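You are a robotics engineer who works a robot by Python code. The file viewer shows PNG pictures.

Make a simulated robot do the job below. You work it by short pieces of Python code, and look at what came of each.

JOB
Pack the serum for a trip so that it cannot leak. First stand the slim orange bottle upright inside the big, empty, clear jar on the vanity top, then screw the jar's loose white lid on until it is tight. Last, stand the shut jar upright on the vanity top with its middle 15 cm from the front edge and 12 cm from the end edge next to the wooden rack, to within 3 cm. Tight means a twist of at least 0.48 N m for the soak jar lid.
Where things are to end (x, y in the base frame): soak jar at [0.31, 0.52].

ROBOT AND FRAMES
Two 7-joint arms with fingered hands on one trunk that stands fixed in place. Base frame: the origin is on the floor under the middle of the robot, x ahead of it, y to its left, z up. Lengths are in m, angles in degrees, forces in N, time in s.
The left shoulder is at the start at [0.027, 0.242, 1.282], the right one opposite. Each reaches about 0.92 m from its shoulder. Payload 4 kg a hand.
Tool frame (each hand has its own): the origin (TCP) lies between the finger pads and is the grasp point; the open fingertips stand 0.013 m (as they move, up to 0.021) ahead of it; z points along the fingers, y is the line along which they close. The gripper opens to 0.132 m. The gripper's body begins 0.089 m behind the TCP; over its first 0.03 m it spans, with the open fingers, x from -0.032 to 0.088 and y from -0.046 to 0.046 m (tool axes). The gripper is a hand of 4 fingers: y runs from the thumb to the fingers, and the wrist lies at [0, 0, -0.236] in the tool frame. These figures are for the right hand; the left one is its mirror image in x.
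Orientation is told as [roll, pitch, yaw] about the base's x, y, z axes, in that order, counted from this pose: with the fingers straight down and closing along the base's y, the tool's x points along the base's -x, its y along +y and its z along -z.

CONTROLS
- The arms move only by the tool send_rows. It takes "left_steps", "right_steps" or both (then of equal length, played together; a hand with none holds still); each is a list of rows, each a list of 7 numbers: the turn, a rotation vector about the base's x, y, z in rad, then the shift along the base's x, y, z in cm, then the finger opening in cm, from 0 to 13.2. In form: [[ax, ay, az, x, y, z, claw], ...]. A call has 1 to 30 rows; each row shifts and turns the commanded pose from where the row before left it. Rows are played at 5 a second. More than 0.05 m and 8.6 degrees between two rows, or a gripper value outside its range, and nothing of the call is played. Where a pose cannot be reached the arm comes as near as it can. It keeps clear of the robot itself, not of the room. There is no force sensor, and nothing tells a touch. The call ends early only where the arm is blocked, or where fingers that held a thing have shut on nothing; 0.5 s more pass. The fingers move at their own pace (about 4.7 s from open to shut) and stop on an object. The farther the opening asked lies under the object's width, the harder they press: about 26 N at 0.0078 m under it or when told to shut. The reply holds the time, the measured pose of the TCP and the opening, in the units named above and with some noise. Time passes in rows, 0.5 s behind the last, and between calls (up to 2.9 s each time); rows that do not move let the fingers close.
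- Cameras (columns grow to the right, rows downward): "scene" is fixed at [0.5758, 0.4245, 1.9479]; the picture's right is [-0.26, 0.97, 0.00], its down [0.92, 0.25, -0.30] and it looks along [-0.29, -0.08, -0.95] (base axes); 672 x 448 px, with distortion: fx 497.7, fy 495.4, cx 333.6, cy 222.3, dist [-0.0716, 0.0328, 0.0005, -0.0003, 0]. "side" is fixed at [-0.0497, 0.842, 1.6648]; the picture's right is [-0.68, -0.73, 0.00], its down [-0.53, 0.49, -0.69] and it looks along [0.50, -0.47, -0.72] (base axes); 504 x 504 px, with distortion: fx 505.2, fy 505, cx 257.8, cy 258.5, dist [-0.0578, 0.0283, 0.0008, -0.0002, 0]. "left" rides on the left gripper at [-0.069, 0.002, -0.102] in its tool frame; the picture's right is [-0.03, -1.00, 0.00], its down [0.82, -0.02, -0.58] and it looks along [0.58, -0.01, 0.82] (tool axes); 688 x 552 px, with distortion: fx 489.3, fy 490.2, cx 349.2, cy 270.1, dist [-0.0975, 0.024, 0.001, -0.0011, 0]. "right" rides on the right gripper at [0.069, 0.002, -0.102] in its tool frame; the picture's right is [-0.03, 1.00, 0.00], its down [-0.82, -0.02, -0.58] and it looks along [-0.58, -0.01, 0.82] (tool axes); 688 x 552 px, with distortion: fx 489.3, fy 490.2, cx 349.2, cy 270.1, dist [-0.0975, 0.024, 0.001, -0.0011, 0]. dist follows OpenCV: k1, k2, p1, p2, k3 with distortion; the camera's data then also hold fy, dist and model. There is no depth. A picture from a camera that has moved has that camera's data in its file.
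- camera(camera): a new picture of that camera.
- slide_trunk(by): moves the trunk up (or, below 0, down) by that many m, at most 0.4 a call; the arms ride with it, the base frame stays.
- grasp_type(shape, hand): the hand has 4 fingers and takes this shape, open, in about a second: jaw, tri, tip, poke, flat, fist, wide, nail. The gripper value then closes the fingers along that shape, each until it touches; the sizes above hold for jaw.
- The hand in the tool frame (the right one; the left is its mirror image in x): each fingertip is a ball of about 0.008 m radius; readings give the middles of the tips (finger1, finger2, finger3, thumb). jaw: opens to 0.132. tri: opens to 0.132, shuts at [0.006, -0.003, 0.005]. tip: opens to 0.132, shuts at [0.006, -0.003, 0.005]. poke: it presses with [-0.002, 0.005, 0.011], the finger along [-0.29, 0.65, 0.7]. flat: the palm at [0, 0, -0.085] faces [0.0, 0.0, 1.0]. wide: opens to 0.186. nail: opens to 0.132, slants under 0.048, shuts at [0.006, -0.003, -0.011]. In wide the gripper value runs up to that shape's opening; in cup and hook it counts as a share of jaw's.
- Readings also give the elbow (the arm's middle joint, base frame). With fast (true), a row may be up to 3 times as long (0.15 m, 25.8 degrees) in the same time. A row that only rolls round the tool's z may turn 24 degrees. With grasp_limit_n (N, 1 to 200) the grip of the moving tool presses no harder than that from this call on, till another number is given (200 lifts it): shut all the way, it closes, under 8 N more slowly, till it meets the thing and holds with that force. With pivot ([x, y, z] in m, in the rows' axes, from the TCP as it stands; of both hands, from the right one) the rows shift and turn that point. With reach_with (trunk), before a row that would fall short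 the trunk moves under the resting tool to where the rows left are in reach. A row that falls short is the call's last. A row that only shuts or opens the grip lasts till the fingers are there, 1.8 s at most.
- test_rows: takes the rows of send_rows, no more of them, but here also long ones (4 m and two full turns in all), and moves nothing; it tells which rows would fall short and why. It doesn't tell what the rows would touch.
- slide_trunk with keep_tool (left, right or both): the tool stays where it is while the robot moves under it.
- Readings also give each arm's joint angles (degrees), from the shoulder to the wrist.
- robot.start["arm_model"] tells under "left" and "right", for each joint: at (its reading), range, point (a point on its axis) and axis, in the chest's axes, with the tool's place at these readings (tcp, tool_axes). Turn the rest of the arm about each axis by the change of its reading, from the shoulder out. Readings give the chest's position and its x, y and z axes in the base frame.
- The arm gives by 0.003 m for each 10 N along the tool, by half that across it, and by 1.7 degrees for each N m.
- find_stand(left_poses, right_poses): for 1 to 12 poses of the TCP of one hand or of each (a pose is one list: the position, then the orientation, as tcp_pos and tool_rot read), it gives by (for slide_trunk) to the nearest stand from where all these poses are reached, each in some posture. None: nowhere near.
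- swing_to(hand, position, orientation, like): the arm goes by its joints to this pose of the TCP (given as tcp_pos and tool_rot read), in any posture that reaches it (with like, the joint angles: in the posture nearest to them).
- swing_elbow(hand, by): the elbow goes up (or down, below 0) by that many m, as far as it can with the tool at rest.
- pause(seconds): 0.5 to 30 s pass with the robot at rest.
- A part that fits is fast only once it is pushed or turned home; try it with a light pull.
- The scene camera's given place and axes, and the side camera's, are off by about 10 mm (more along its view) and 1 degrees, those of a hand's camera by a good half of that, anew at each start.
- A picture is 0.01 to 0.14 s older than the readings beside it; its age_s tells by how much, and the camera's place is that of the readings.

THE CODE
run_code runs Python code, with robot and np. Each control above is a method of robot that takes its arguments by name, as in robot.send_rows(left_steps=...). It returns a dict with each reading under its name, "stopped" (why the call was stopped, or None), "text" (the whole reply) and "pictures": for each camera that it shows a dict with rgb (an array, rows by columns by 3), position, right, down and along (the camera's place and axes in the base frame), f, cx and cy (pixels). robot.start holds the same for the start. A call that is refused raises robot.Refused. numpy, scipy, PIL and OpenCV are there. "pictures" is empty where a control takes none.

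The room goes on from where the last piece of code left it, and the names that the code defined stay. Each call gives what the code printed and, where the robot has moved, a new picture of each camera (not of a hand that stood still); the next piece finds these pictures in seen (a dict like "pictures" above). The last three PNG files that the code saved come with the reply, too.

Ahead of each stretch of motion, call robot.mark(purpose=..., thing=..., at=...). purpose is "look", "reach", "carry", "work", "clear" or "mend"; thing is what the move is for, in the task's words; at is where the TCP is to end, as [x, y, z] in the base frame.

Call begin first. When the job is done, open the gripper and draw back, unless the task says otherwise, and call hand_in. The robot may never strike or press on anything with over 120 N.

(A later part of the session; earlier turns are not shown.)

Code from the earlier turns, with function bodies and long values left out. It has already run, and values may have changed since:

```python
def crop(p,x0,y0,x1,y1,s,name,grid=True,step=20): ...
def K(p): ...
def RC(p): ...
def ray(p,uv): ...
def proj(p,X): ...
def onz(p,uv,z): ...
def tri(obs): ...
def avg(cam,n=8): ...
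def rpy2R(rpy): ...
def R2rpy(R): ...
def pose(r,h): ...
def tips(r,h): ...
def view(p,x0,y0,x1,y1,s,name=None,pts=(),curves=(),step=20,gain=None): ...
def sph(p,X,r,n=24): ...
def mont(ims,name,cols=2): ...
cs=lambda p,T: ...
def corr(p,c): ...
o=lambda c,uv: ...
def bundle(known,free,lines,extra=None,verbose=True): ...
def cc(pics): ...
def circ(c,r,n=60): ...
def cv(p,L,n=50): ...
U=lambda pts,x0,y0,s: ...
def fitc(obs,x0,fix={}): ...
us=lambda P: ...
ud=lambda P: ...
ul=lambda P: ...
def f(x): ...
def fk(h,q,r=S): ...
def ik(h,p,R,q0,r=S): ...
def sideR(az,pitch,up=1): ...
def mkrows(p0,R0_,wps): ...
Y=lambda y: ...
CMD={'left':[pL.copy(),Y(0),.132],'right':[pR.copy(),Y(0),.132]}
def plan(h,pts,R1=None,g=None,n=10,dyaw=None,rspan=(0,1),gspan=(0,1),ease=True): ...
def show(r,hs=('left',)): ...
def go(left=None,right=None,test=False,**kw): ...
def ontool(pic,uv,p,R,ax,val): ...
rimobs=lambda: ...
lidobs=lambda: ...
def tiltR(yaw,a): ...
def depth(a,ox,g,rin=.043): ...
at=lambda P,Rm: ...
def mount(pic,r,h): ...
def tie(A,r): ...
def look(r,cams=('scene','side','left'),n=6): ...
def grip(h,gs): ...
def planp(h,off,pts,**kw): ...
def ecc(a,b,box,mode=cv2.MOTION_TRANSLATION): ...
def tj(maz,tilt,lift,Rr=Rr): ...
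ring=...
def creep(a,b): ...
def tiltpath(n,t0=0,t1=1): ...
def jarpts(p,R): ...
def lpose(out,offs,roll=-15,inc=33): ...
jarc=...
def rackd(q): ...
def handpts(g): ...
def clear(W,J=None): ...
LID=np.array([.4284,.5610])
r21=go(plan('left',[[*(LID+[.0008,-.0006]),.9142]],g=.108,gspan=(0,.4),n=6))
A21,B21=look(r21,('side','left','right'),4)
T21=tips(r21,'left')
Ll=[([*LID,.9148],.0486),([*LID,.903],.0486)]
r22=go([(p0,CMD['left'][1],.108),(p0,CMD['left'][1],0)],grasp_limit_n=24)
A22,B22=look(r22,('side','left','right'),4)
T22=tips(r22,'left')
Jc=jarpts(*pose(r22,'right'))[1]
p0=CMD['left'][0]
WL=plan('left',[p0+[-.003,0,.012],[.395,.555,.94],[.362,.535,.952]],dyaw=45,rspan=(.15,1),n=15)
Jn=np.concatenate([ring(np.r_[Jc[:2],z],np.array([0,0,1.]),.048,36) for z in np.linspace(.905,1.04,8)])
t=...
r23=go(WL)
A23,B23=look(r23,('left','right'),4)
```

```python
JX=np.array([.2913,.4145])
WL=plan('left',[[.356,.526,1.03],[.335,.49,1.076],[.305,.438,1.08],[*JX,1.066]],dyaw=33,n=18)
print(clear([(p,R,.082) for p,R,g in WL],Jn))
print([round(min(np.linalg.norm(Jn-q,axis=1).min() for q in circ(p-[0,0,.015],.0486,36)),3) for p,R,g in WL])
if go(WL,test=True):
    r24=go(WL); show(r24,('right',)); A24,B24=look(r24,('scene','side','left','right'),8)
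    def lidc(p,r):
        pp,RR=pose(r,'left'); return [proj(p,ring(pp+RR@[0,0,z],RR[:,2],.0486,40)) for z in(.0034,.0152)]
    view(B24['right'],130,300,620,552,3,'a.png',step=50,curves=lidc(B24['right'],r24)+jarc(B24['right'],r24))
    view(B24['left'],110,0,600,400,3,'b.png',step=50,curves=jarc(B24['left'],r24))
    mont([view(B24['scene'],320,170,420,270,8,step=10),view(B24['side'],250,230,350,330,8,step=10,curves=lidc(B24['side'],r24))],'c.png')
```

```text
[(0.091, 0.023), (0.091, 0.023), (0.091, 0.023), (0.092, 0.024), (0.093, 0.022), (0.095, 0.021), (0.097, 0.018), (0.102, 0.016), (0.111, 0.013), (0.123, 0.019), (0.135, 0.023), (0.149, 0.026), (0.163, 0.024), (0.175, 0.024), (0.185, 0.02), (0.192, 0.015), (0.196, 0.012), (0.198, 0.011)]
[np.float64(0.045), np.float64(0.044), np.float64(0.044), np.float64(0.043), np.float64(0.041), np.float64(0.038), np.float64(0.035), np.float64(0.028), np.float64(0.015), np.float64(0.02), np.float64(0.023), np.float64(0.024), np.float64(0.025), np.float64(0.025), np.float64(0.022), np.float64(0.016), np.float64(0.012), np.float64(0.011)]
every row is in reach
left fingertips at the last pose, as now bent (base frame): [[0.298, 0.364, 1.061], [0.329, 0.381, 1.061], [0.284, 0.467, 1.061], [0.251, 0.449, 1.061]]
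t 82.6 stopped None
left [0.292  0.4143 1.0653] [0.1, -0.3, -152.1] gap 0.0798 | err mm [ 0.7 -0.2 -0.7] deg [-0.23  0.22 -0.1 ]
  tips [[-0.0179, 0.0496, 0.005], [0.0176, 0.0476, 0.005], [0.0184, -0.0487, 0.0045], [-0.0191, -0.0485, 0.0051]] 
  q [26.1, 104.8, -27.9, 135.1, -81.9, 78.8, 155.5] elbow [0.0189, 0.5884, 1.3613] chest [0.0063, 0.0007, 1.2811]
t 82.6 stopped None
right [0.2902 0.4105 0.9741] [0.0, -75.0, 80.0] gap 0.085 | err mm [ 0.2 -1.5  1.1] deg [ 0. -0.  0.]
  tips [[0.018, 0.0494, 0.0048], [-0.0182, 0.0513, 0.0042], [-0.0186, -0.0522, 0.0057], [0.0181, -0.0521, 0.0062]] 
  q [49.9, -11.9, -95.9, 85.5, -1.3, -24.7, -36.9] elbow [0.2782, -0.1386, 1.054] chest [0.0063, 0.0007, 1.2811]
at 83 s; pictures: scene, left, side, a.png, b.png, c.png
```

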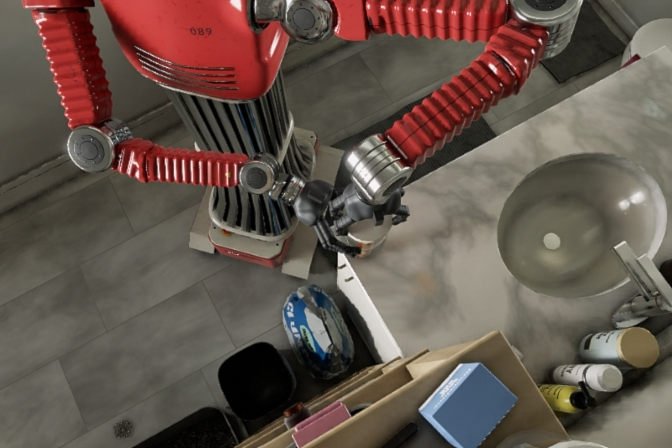

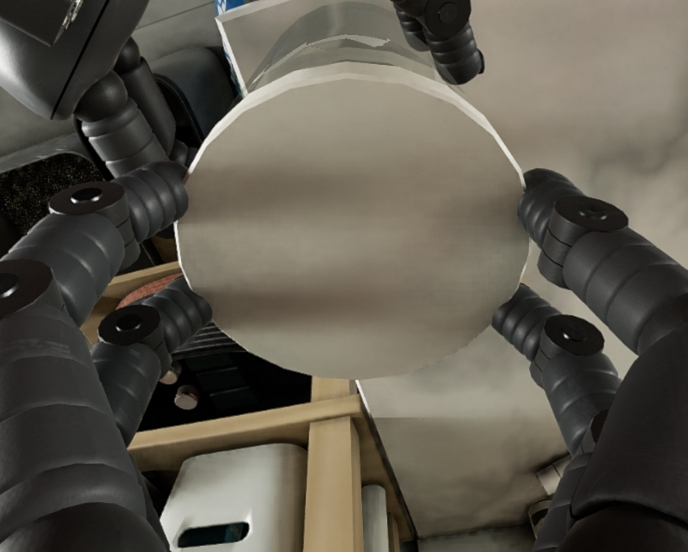

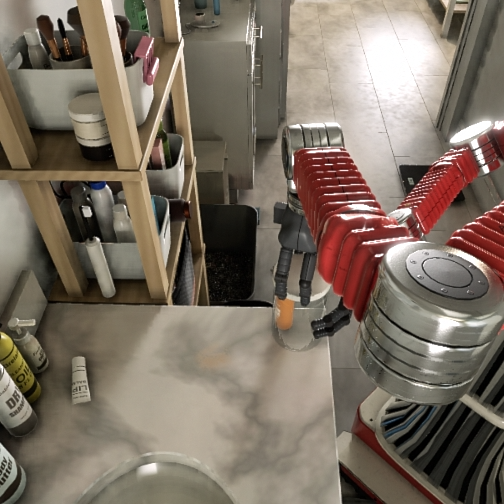

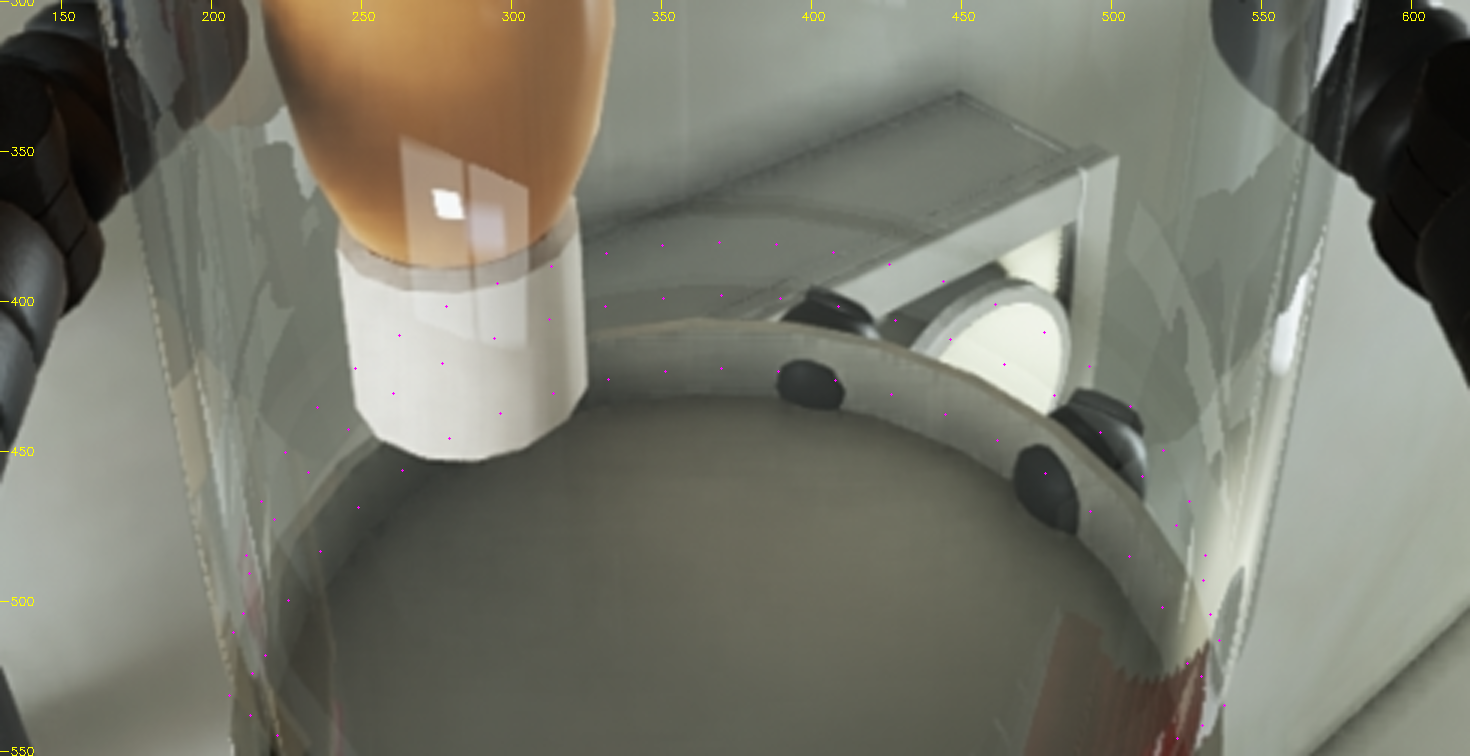

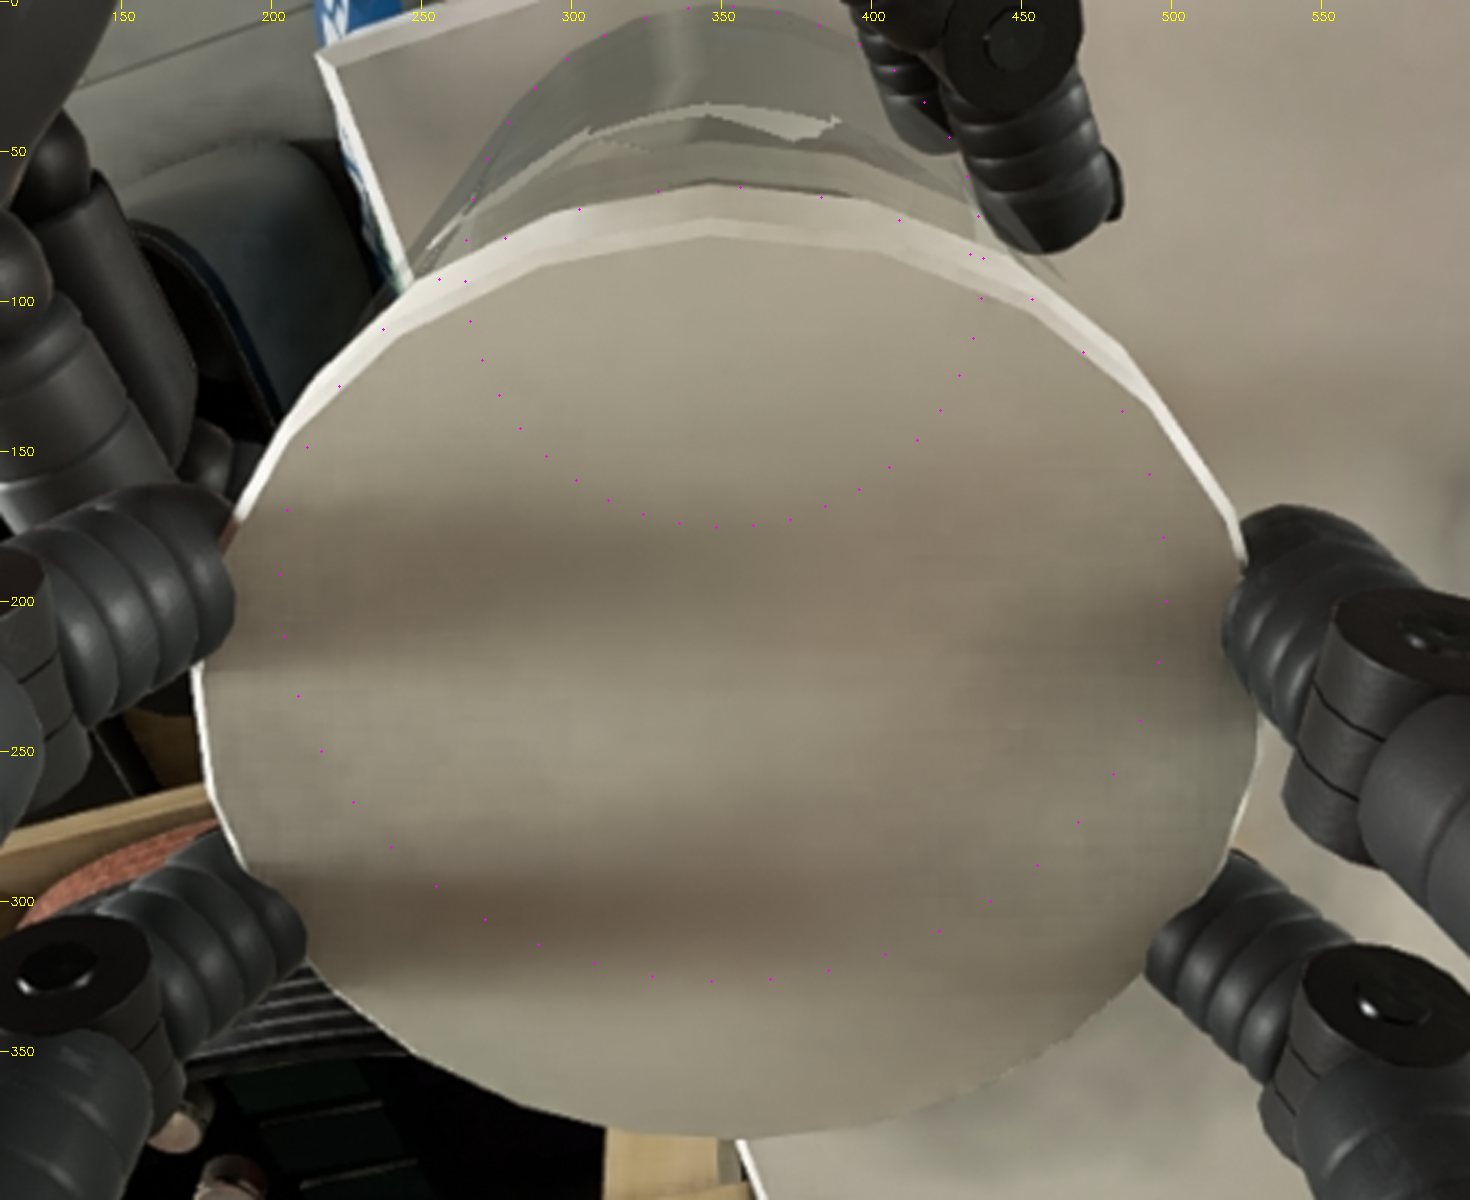

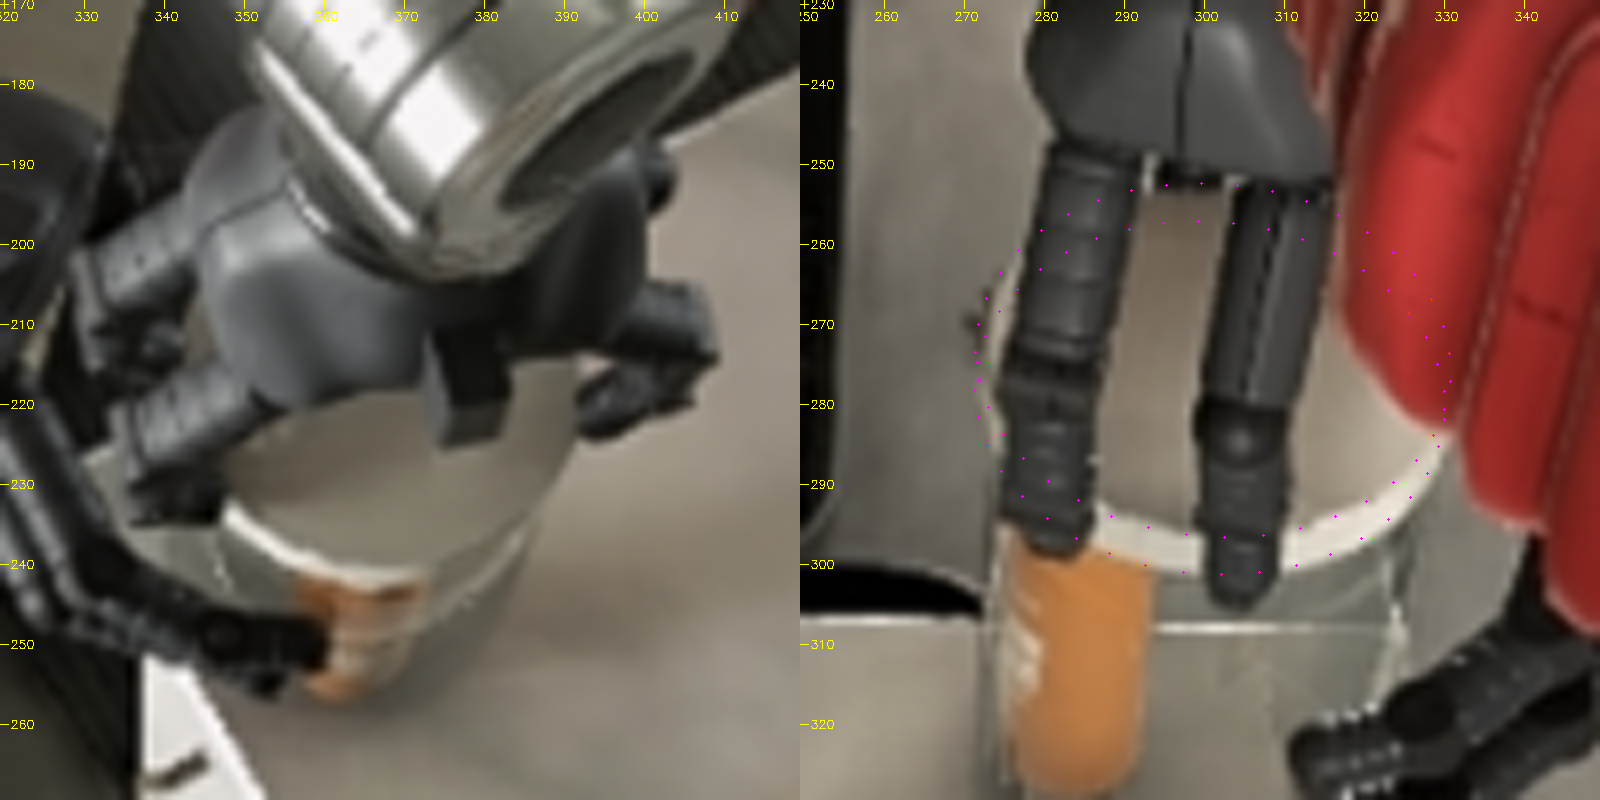

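```python
view(B24['left'],215,0,485,120,6,'a.png',step=10,gain=(50,190))
pp,RR=pose(r24,'left')
lidpts=np.array([(346,73),(400,77),(491.5,133),(528.7,235),(519,280),(440,356),(356,379.3),(283,368),(235,342),(181,266),(173.5,227),(206.5,143),(293,83.5)])
fl=fitc([(B24['left'],lidpts)],[*JX,1.062,.0486],{3:.0486});print(fl, 'in tool',RR.T@(fl[0][:3]-pp))
def bis(p,l,r_):
    az=lambda uv:np.arctan2(*ray(p,np.array(uv,float))[...,1::-1].T)
    a,b=np.mean(az(l)),np.mean(az(r_)); return (a+b)/2,abs(a-b)/2,np.degrees(az(l)),np.degrees(az(r_))
o_=bis(B24['right'],[(198.3,500),(180.3,400),(167.5,330)],[(547.7,500),(566.5,400),(579.5,330)]);print(o_)
for rj in(.047,.0478,.0486): print(rj,B24['right']['position'][:2]+rj/np.sin(o_[1])*np.array([np.cos(o_[0]),np.sin(o_[0])]))
o2=bis(B24['right'],[(206.5,542)],[(537.5,546)]);print(o2,B24['right']['position'][:2]+.0484/np.sin(o2[1])*np.array([np.cos(o2[0]),np.sin(o2[0])]))
mont([view(B24['right'],170,460,270,552,8,step=10,gain=(60,200)),view(B24['right'],480,460,580,552,8,step=10,gain=(60,220))],'b.png')
```

```text
(array([0.2928, 0.4144, 1.0605, 0.0486]), array([ 0.2,  0.6, -0.1, -0.1,  0.2, -1.1,  0.2,  0.4,  0.2, -0.3,  0.1, -0.6, -0.2])) in tool [0.0008 0.0002 0.0048]
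(np.float64(1.4284143889262992), np.float64(0.4492416174524549), array([55.9129, 56.179 , 56.2155]), array([107.567 , 107.5438, 107.6345]))
0.047 [0.291  0.4109]
0.0478 [0.2912 0.4127]
0.0486 [0.2915 0.4145]
(np.float64(1.4247326442668744), np.float64(0.45054731392509434), array([55.8167]), array([107.4456])) [0.2918 0.4137]
at 83 s; pictures: a.png, b.png
```

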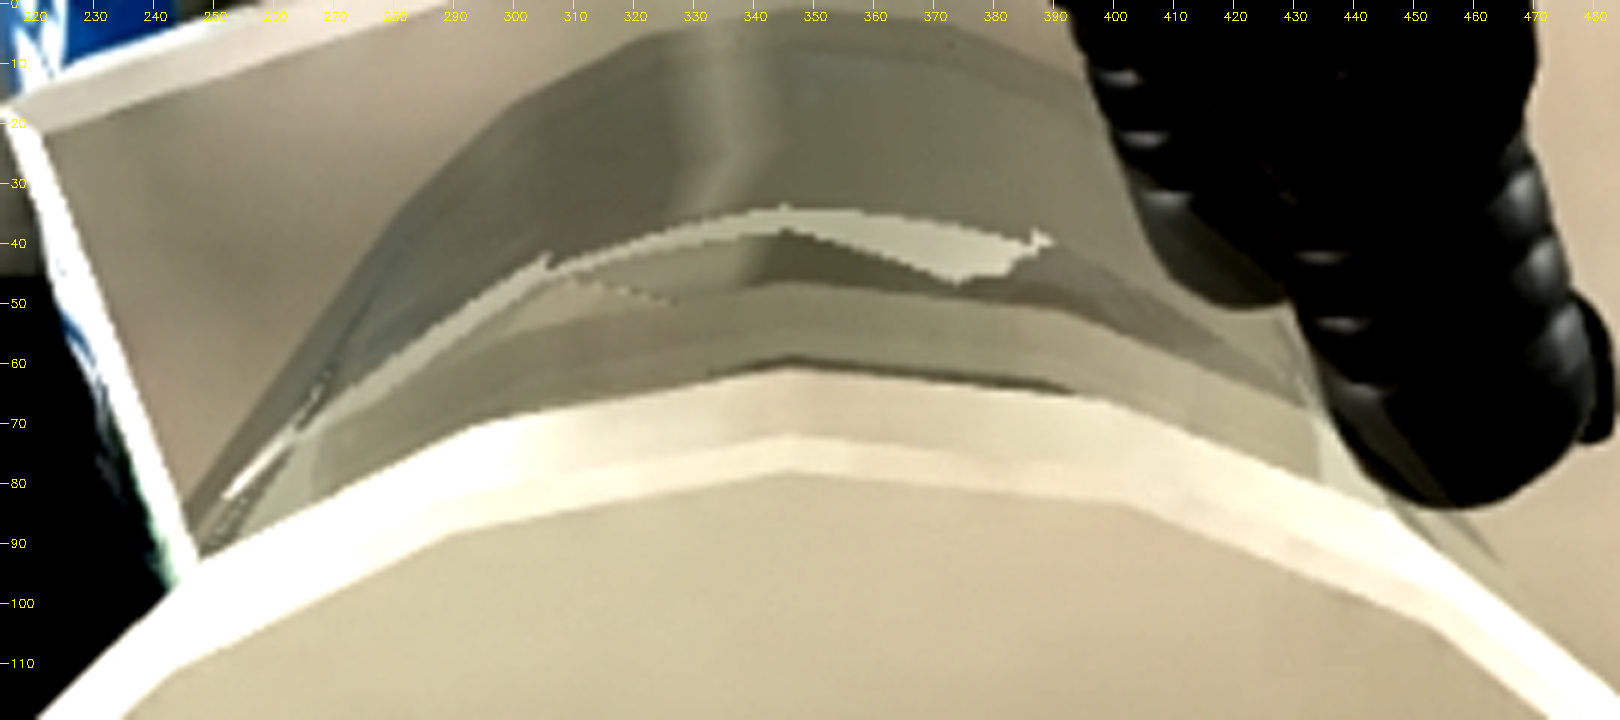

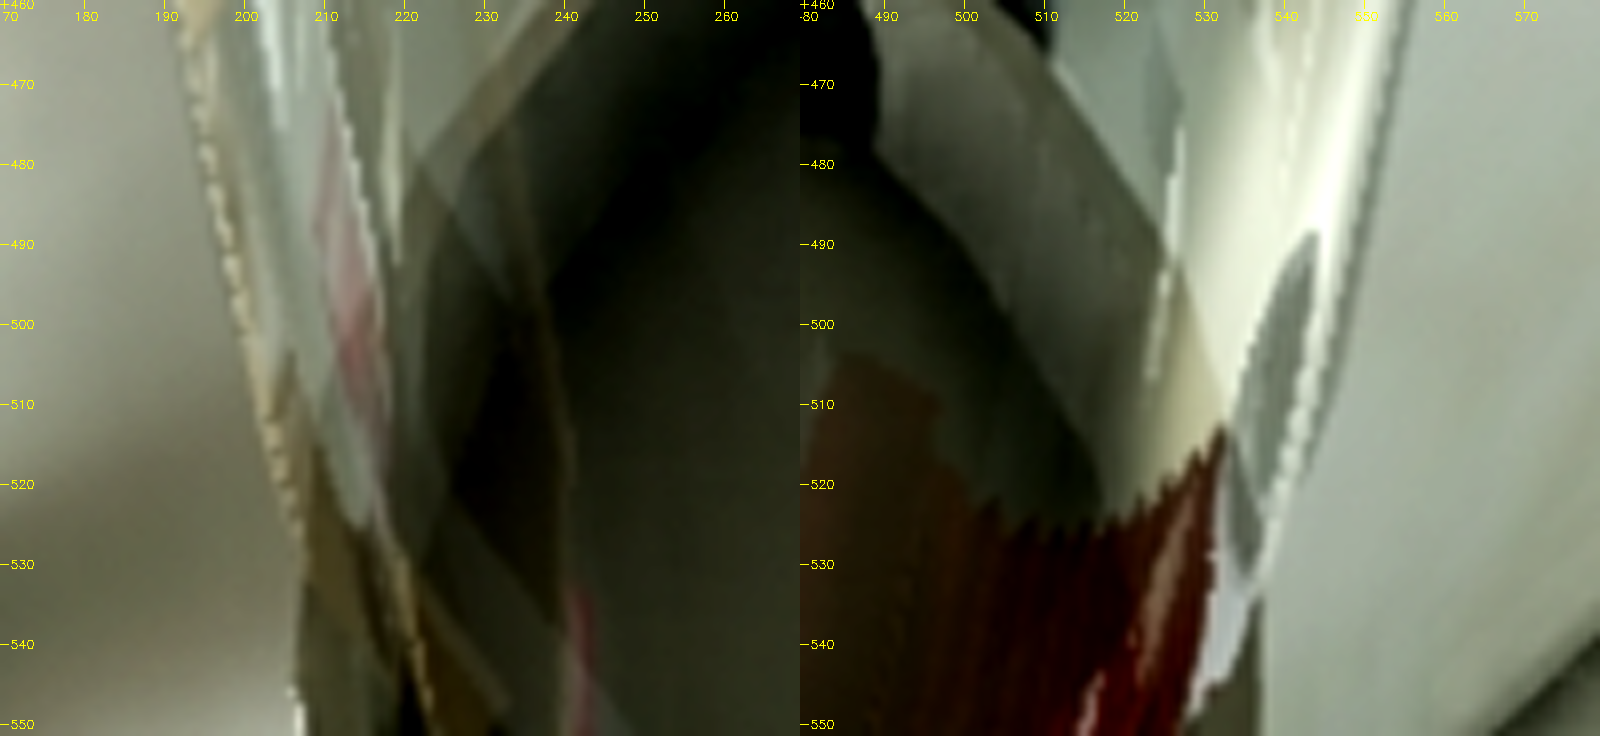

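```python
o3=bis(B24['left'],[(245.3,82),(262,58.5)],[(464.5,93),(458.3,84.5)]);print(o3)
cL=B24['left']['position'][:2]; dL=np.array([np.cos(o3[0]),np.sin(o3[0])]); nL=np.array([-dL[1],dL[0]])
print('jar by left',cL+.0482/np.sin(o3[1])*dL,'lid',fl[0][:2],'lateral lid-jar',(fl[0][:2]-cL)@nL,nL)
nR=np.array([-np.sin(o_[0]),np.cos(o_[0])]); e=np.linalg.solve(np.array([nL,nR]),[(fl[0][:2]-cL)@nL,(o2[0]-o_[0])*.111]); print('lid - jar',e)
cj=B24['right']['position'][:2]+.0484/np.sin(o_[1])*np.array([np.cos(o_[0]),np.sin(o_[0])])
def oncyl(p,uv,c,r,far=True):
    d=ray(p,uv);o0=p['position'][:2]-c;a=d[:2]@d[:2];b=o0@d[:2];t=(-b+(1 if far else -1)*np.sqrt(b*b-a*(o0@o0-r*r)))/a;return (p['position']+t*d)
for n,uv,rr in[('shoulder lo',(372,364.5),.0484),('shoulder hi',(372,370.5),.0455),('rim lo',(372,394),.0455),('rim hi',(372,399),.043),('lid bottom',(365,406),.0484),('lid inner top',(372,431.5),.046)]: print(n,oncyl(B24['right'],uv,cj,rr))
view(B24['right'],300,340,480,460,8,'a.png',step=10,gain=(70,160))
```

```text
(np.float64(0.5089784970231661), np.float64(0.722868448660976), array([-12.0976, -12.4124]), array([70.5721, 70.5871]))
jar by left [0.2919 0.4135] lid [0.2928 0.4144] lateral lid-jar 0.00038597531998164745 [-0.4873  0.8732]
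lid - jar [0.0005 0.0007]
shoulder lo [0.2979 0.462  1.0343]
shoulder hi [0.2975 0.4591 1.0351]
rim lo [0.2976 0.4591 1.0456]
rim hi [0.2972 0.4567 1.0461]
lid bottom [0.3007 0.4616 1.0533]
lid inner top [0.2977 0.4596 1.0639]
at 83 s; pictures: a.png
```

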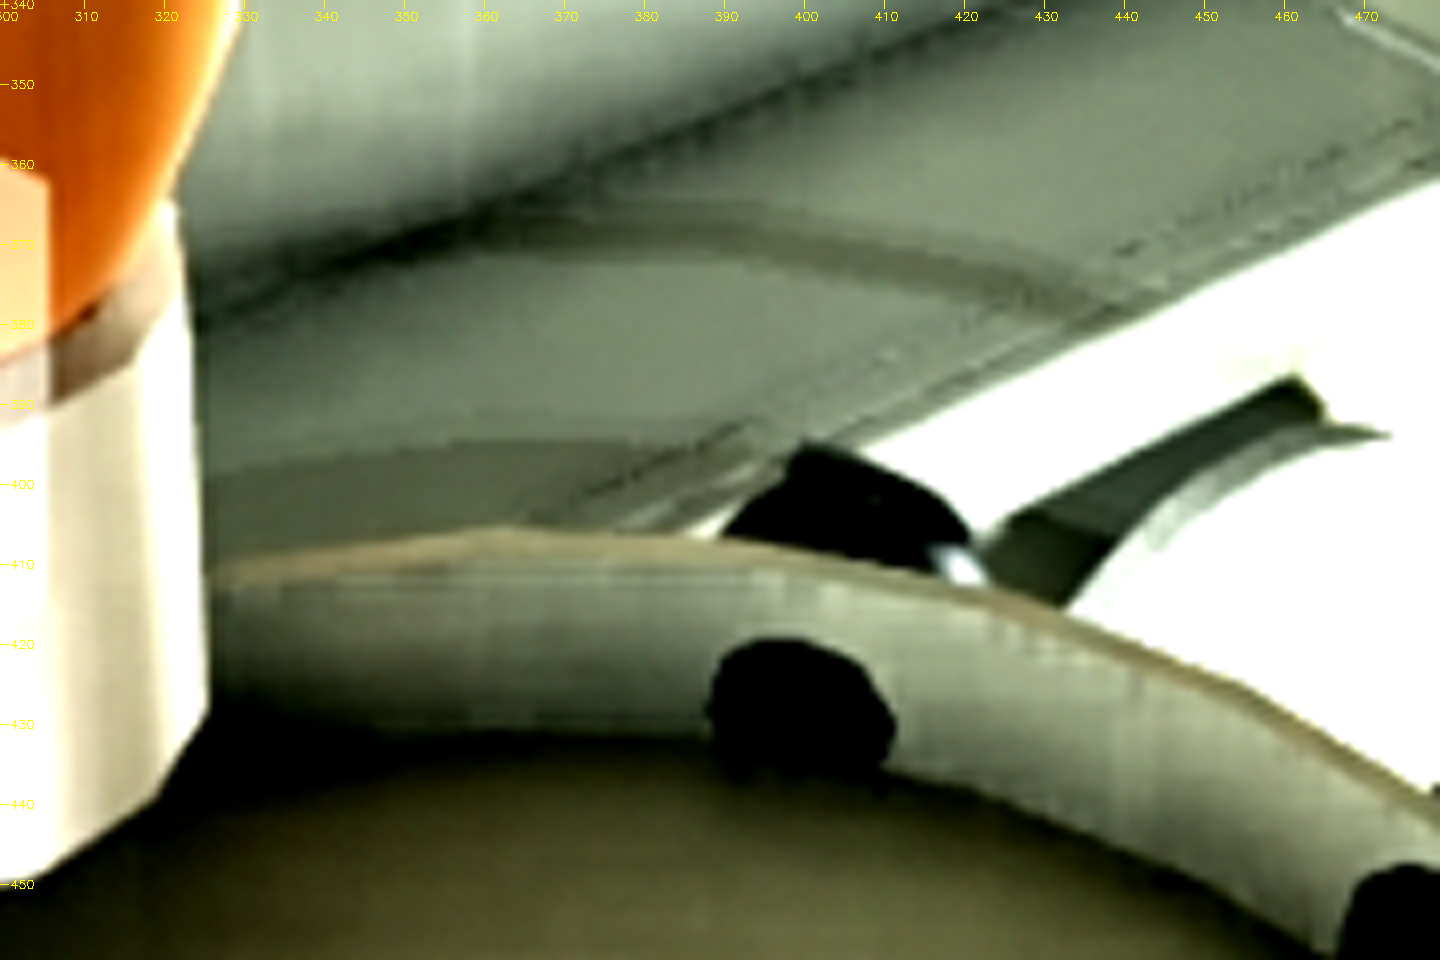

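```python
p0=CMD['left'][0].copy()
r25=go(plan('left',[p0+[-.0005,-.0007,-.005],p0+[-.0005,-.0007,-.015]],n=6)); show(r25,('right',))
A25,B25=look(r25,('side','left','right'),6)
def lidview(As,name):
    mont([view(A['right'],190,340,560,552,2.5,step=20,gain=(50,200)) for A in As]+[view(A['left'],110,0,600,280,1.88,step=50) for A in As],name,cols=len(As))
lidview([A24,A25],'a.png')
view(B25['right'],300,340,480,460,8,'b.png',step=10,gain=(70,160))
```

```text
t 84.3 stopped None
left [0.2905 0.4142 1.0516] [0.1, -0.2, -152.2] gap 0.0797 | err mm [-0.3  0.4  0.6] deg [-0.18  0.13 -0.2 ]
  tips [[-0.0179, 0.0496, 0.005], [0.0176, 0.0476, 0.005], [0.0184, -0.0487, 0.0045], [-0.0191, -0.0485, 0.0051]] 
  q [25.2, 104.5, -29.8, 135.5, -84.1, 76.9, 156.0] elbow [0.0198, 0.5894, 1.3597] chest [0.0065, 0.0006, 1.2811]
t 84.3 stopped None
right [0.2898 0.4106 0.9742] [-0.1, -75.0, 80.1] gap 0.085 | err mm [-0.2 -1.4  1.2] deg [-0.   -0.03  0.  ]
  tips [[0.018, 0.0494, 0.0048], [-0.0182, 0.0513, 0.0042], [-0.0186, -0.0522, 0.0057], [0.0181, -0.0521, 0.0062]] 
  q [49.9, -11.9, -95.9, 85.5, -1.3, -24.7, -36.9] elbow [0.2782, -0.1386, 1.054] chest [0.0065, 0.0006, 1.2811]
at 84 s; pictures: scene, left, side, a.png, b.png
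```

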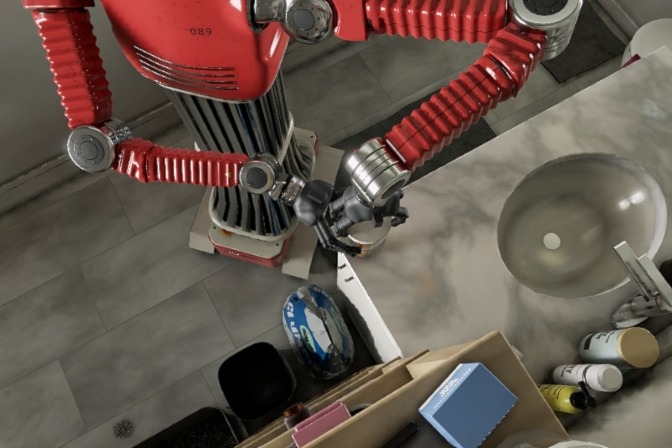

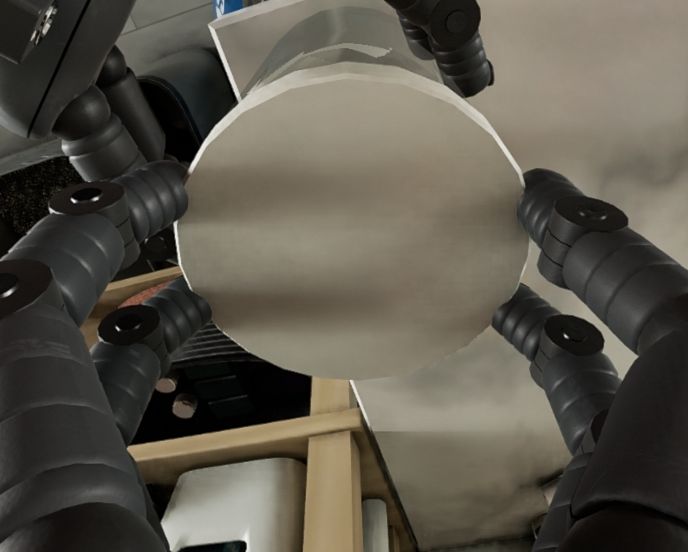

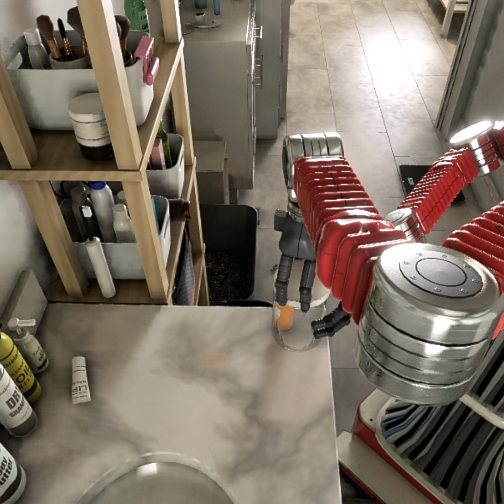

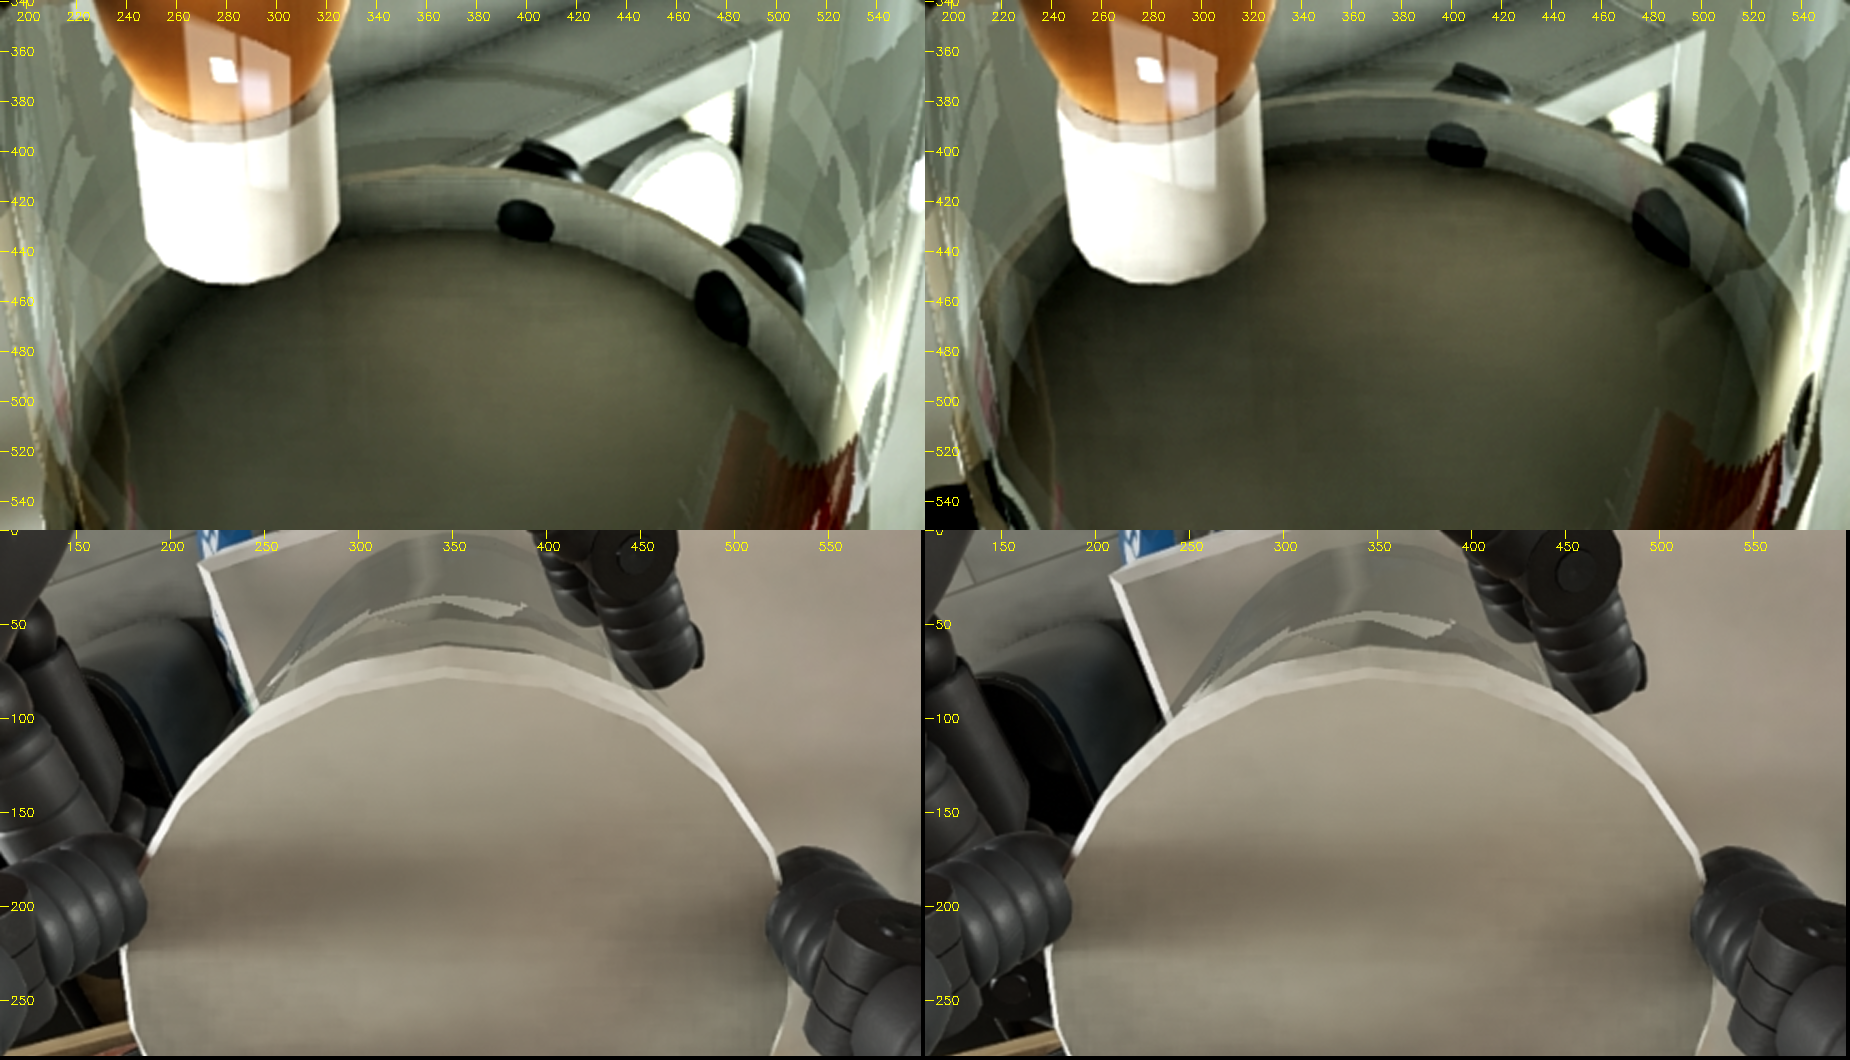

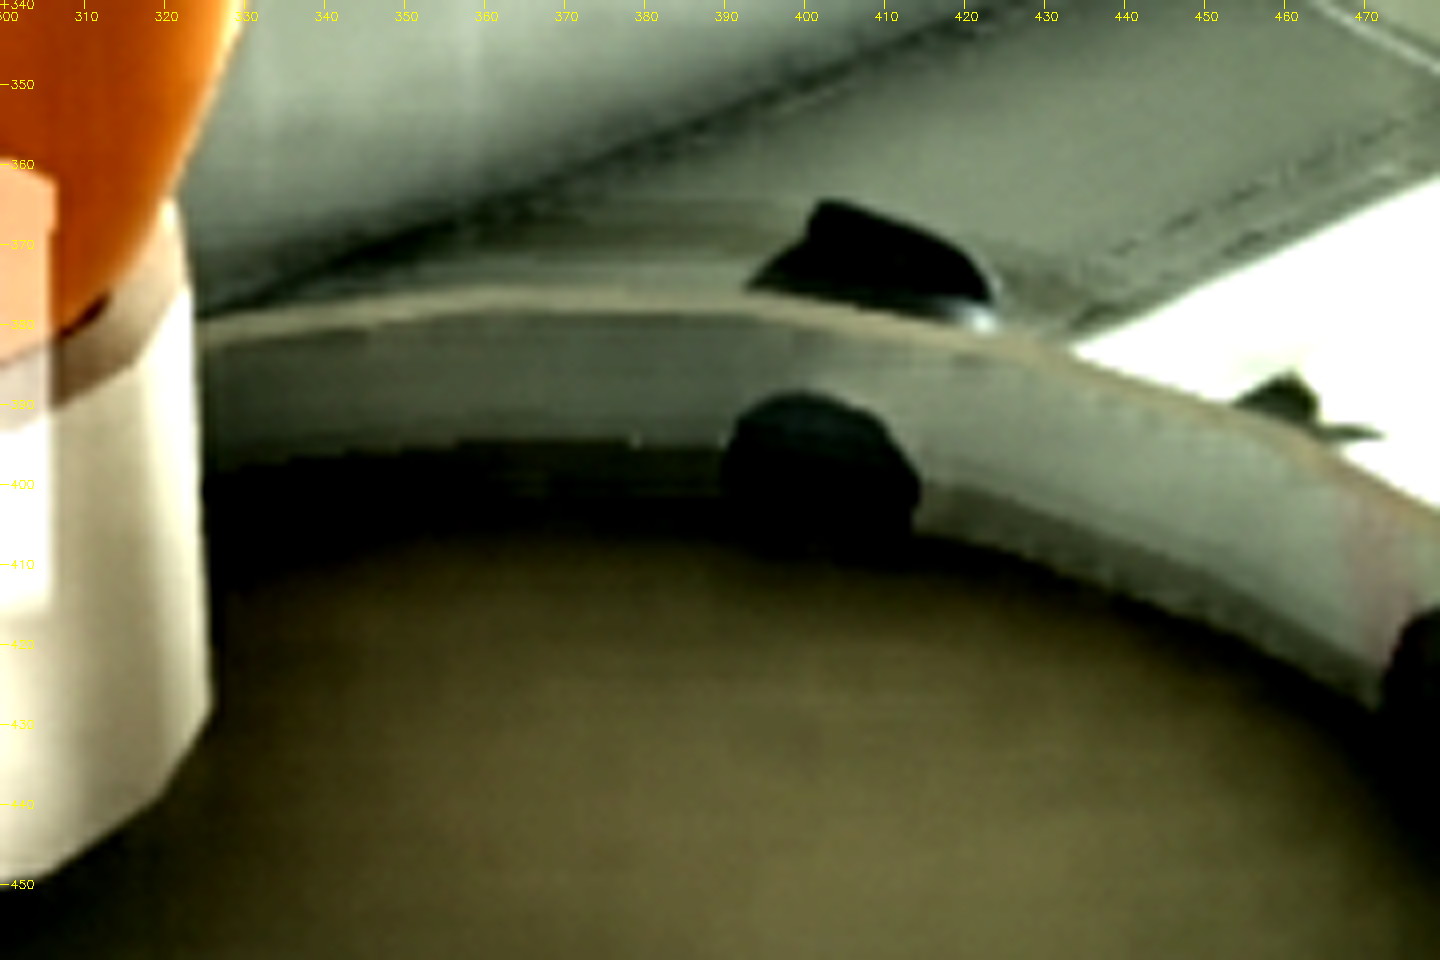

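```python
def lidrow(A):
    g=A['right']['rgb'].astype(float)[352:392,352:385]; pr_=(g[...,0]+ (g[...,0]-g[...,2])).mean(1); i=pr_.argmax()
    i=min(max(i,1),len(pr_)-2); return round(352+i+.5*(pr_[i-1]-pr_[i+1])/(pr_[i-1]-2*pr_[i]+pr_[i+1]),2)
robot.mark(purpose='work',thing='white lid',at=[*JX.tolist(),1.047])
p0=CMD['left'][0].copy()
r26=go(plan('left',[p0+[.0004,-.0002,-.0035]],n=3)); show(r26,('right',))
A26,B26=look(r26,('left','right'),6); print(lidrow(A25),lidrow(A26))
lidview([A25,A26],'a.png')
view(B26['right'],300,340,480,460,8,'b.png',step=10,gain=(70,160))
```

```text
t 85.6 stopped None
left [0.2917 0.4144 1.049 ] [0.0, -0.1, -151.8] gap 0.0797 | err mm [0.5 0.8 1.5] deg [-0.05  0.09  0.2 ]
  tips [[-0.0179, 0.0496, 0.005], [0.0176, 0.0476, 0.005], [0.0184, -0.0487, 0.0045], [-0.0191, -0.0485, 0.0051]] 
  q [24.9, 104.2, -29.8, 135.4, -84.6, 76.8, 156.6] elbow [0.0215, 0.5903, 1.3564] chest [0.0062, 0.0006, 1.2811]
t 85.6 stopped None
right [0.2899 0.4106 0.9741] [0.0, -75.0, 80.0] gap 0.085 | err mm [-0.1 -1.4  1.1] deg [ 0. -0.  0.]
  tips [[0.018, 0.0494, 0.0048], [-0.0182, 0.0513, 0.0042], [-0.0186, -0.0522, 0.0057], [0.0181, -0.0521, 0.0062]] 
  q [49.9, -11.9, -95.9, 85.5, -1.2, -24.6, -36.9] elbow [0.2782, -0.1386, 1.054] chest [0.0062, 0.0006, 1.2811]
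377.03 373.45
at 86 s; pictures: scene, side, a.png, b.png
```

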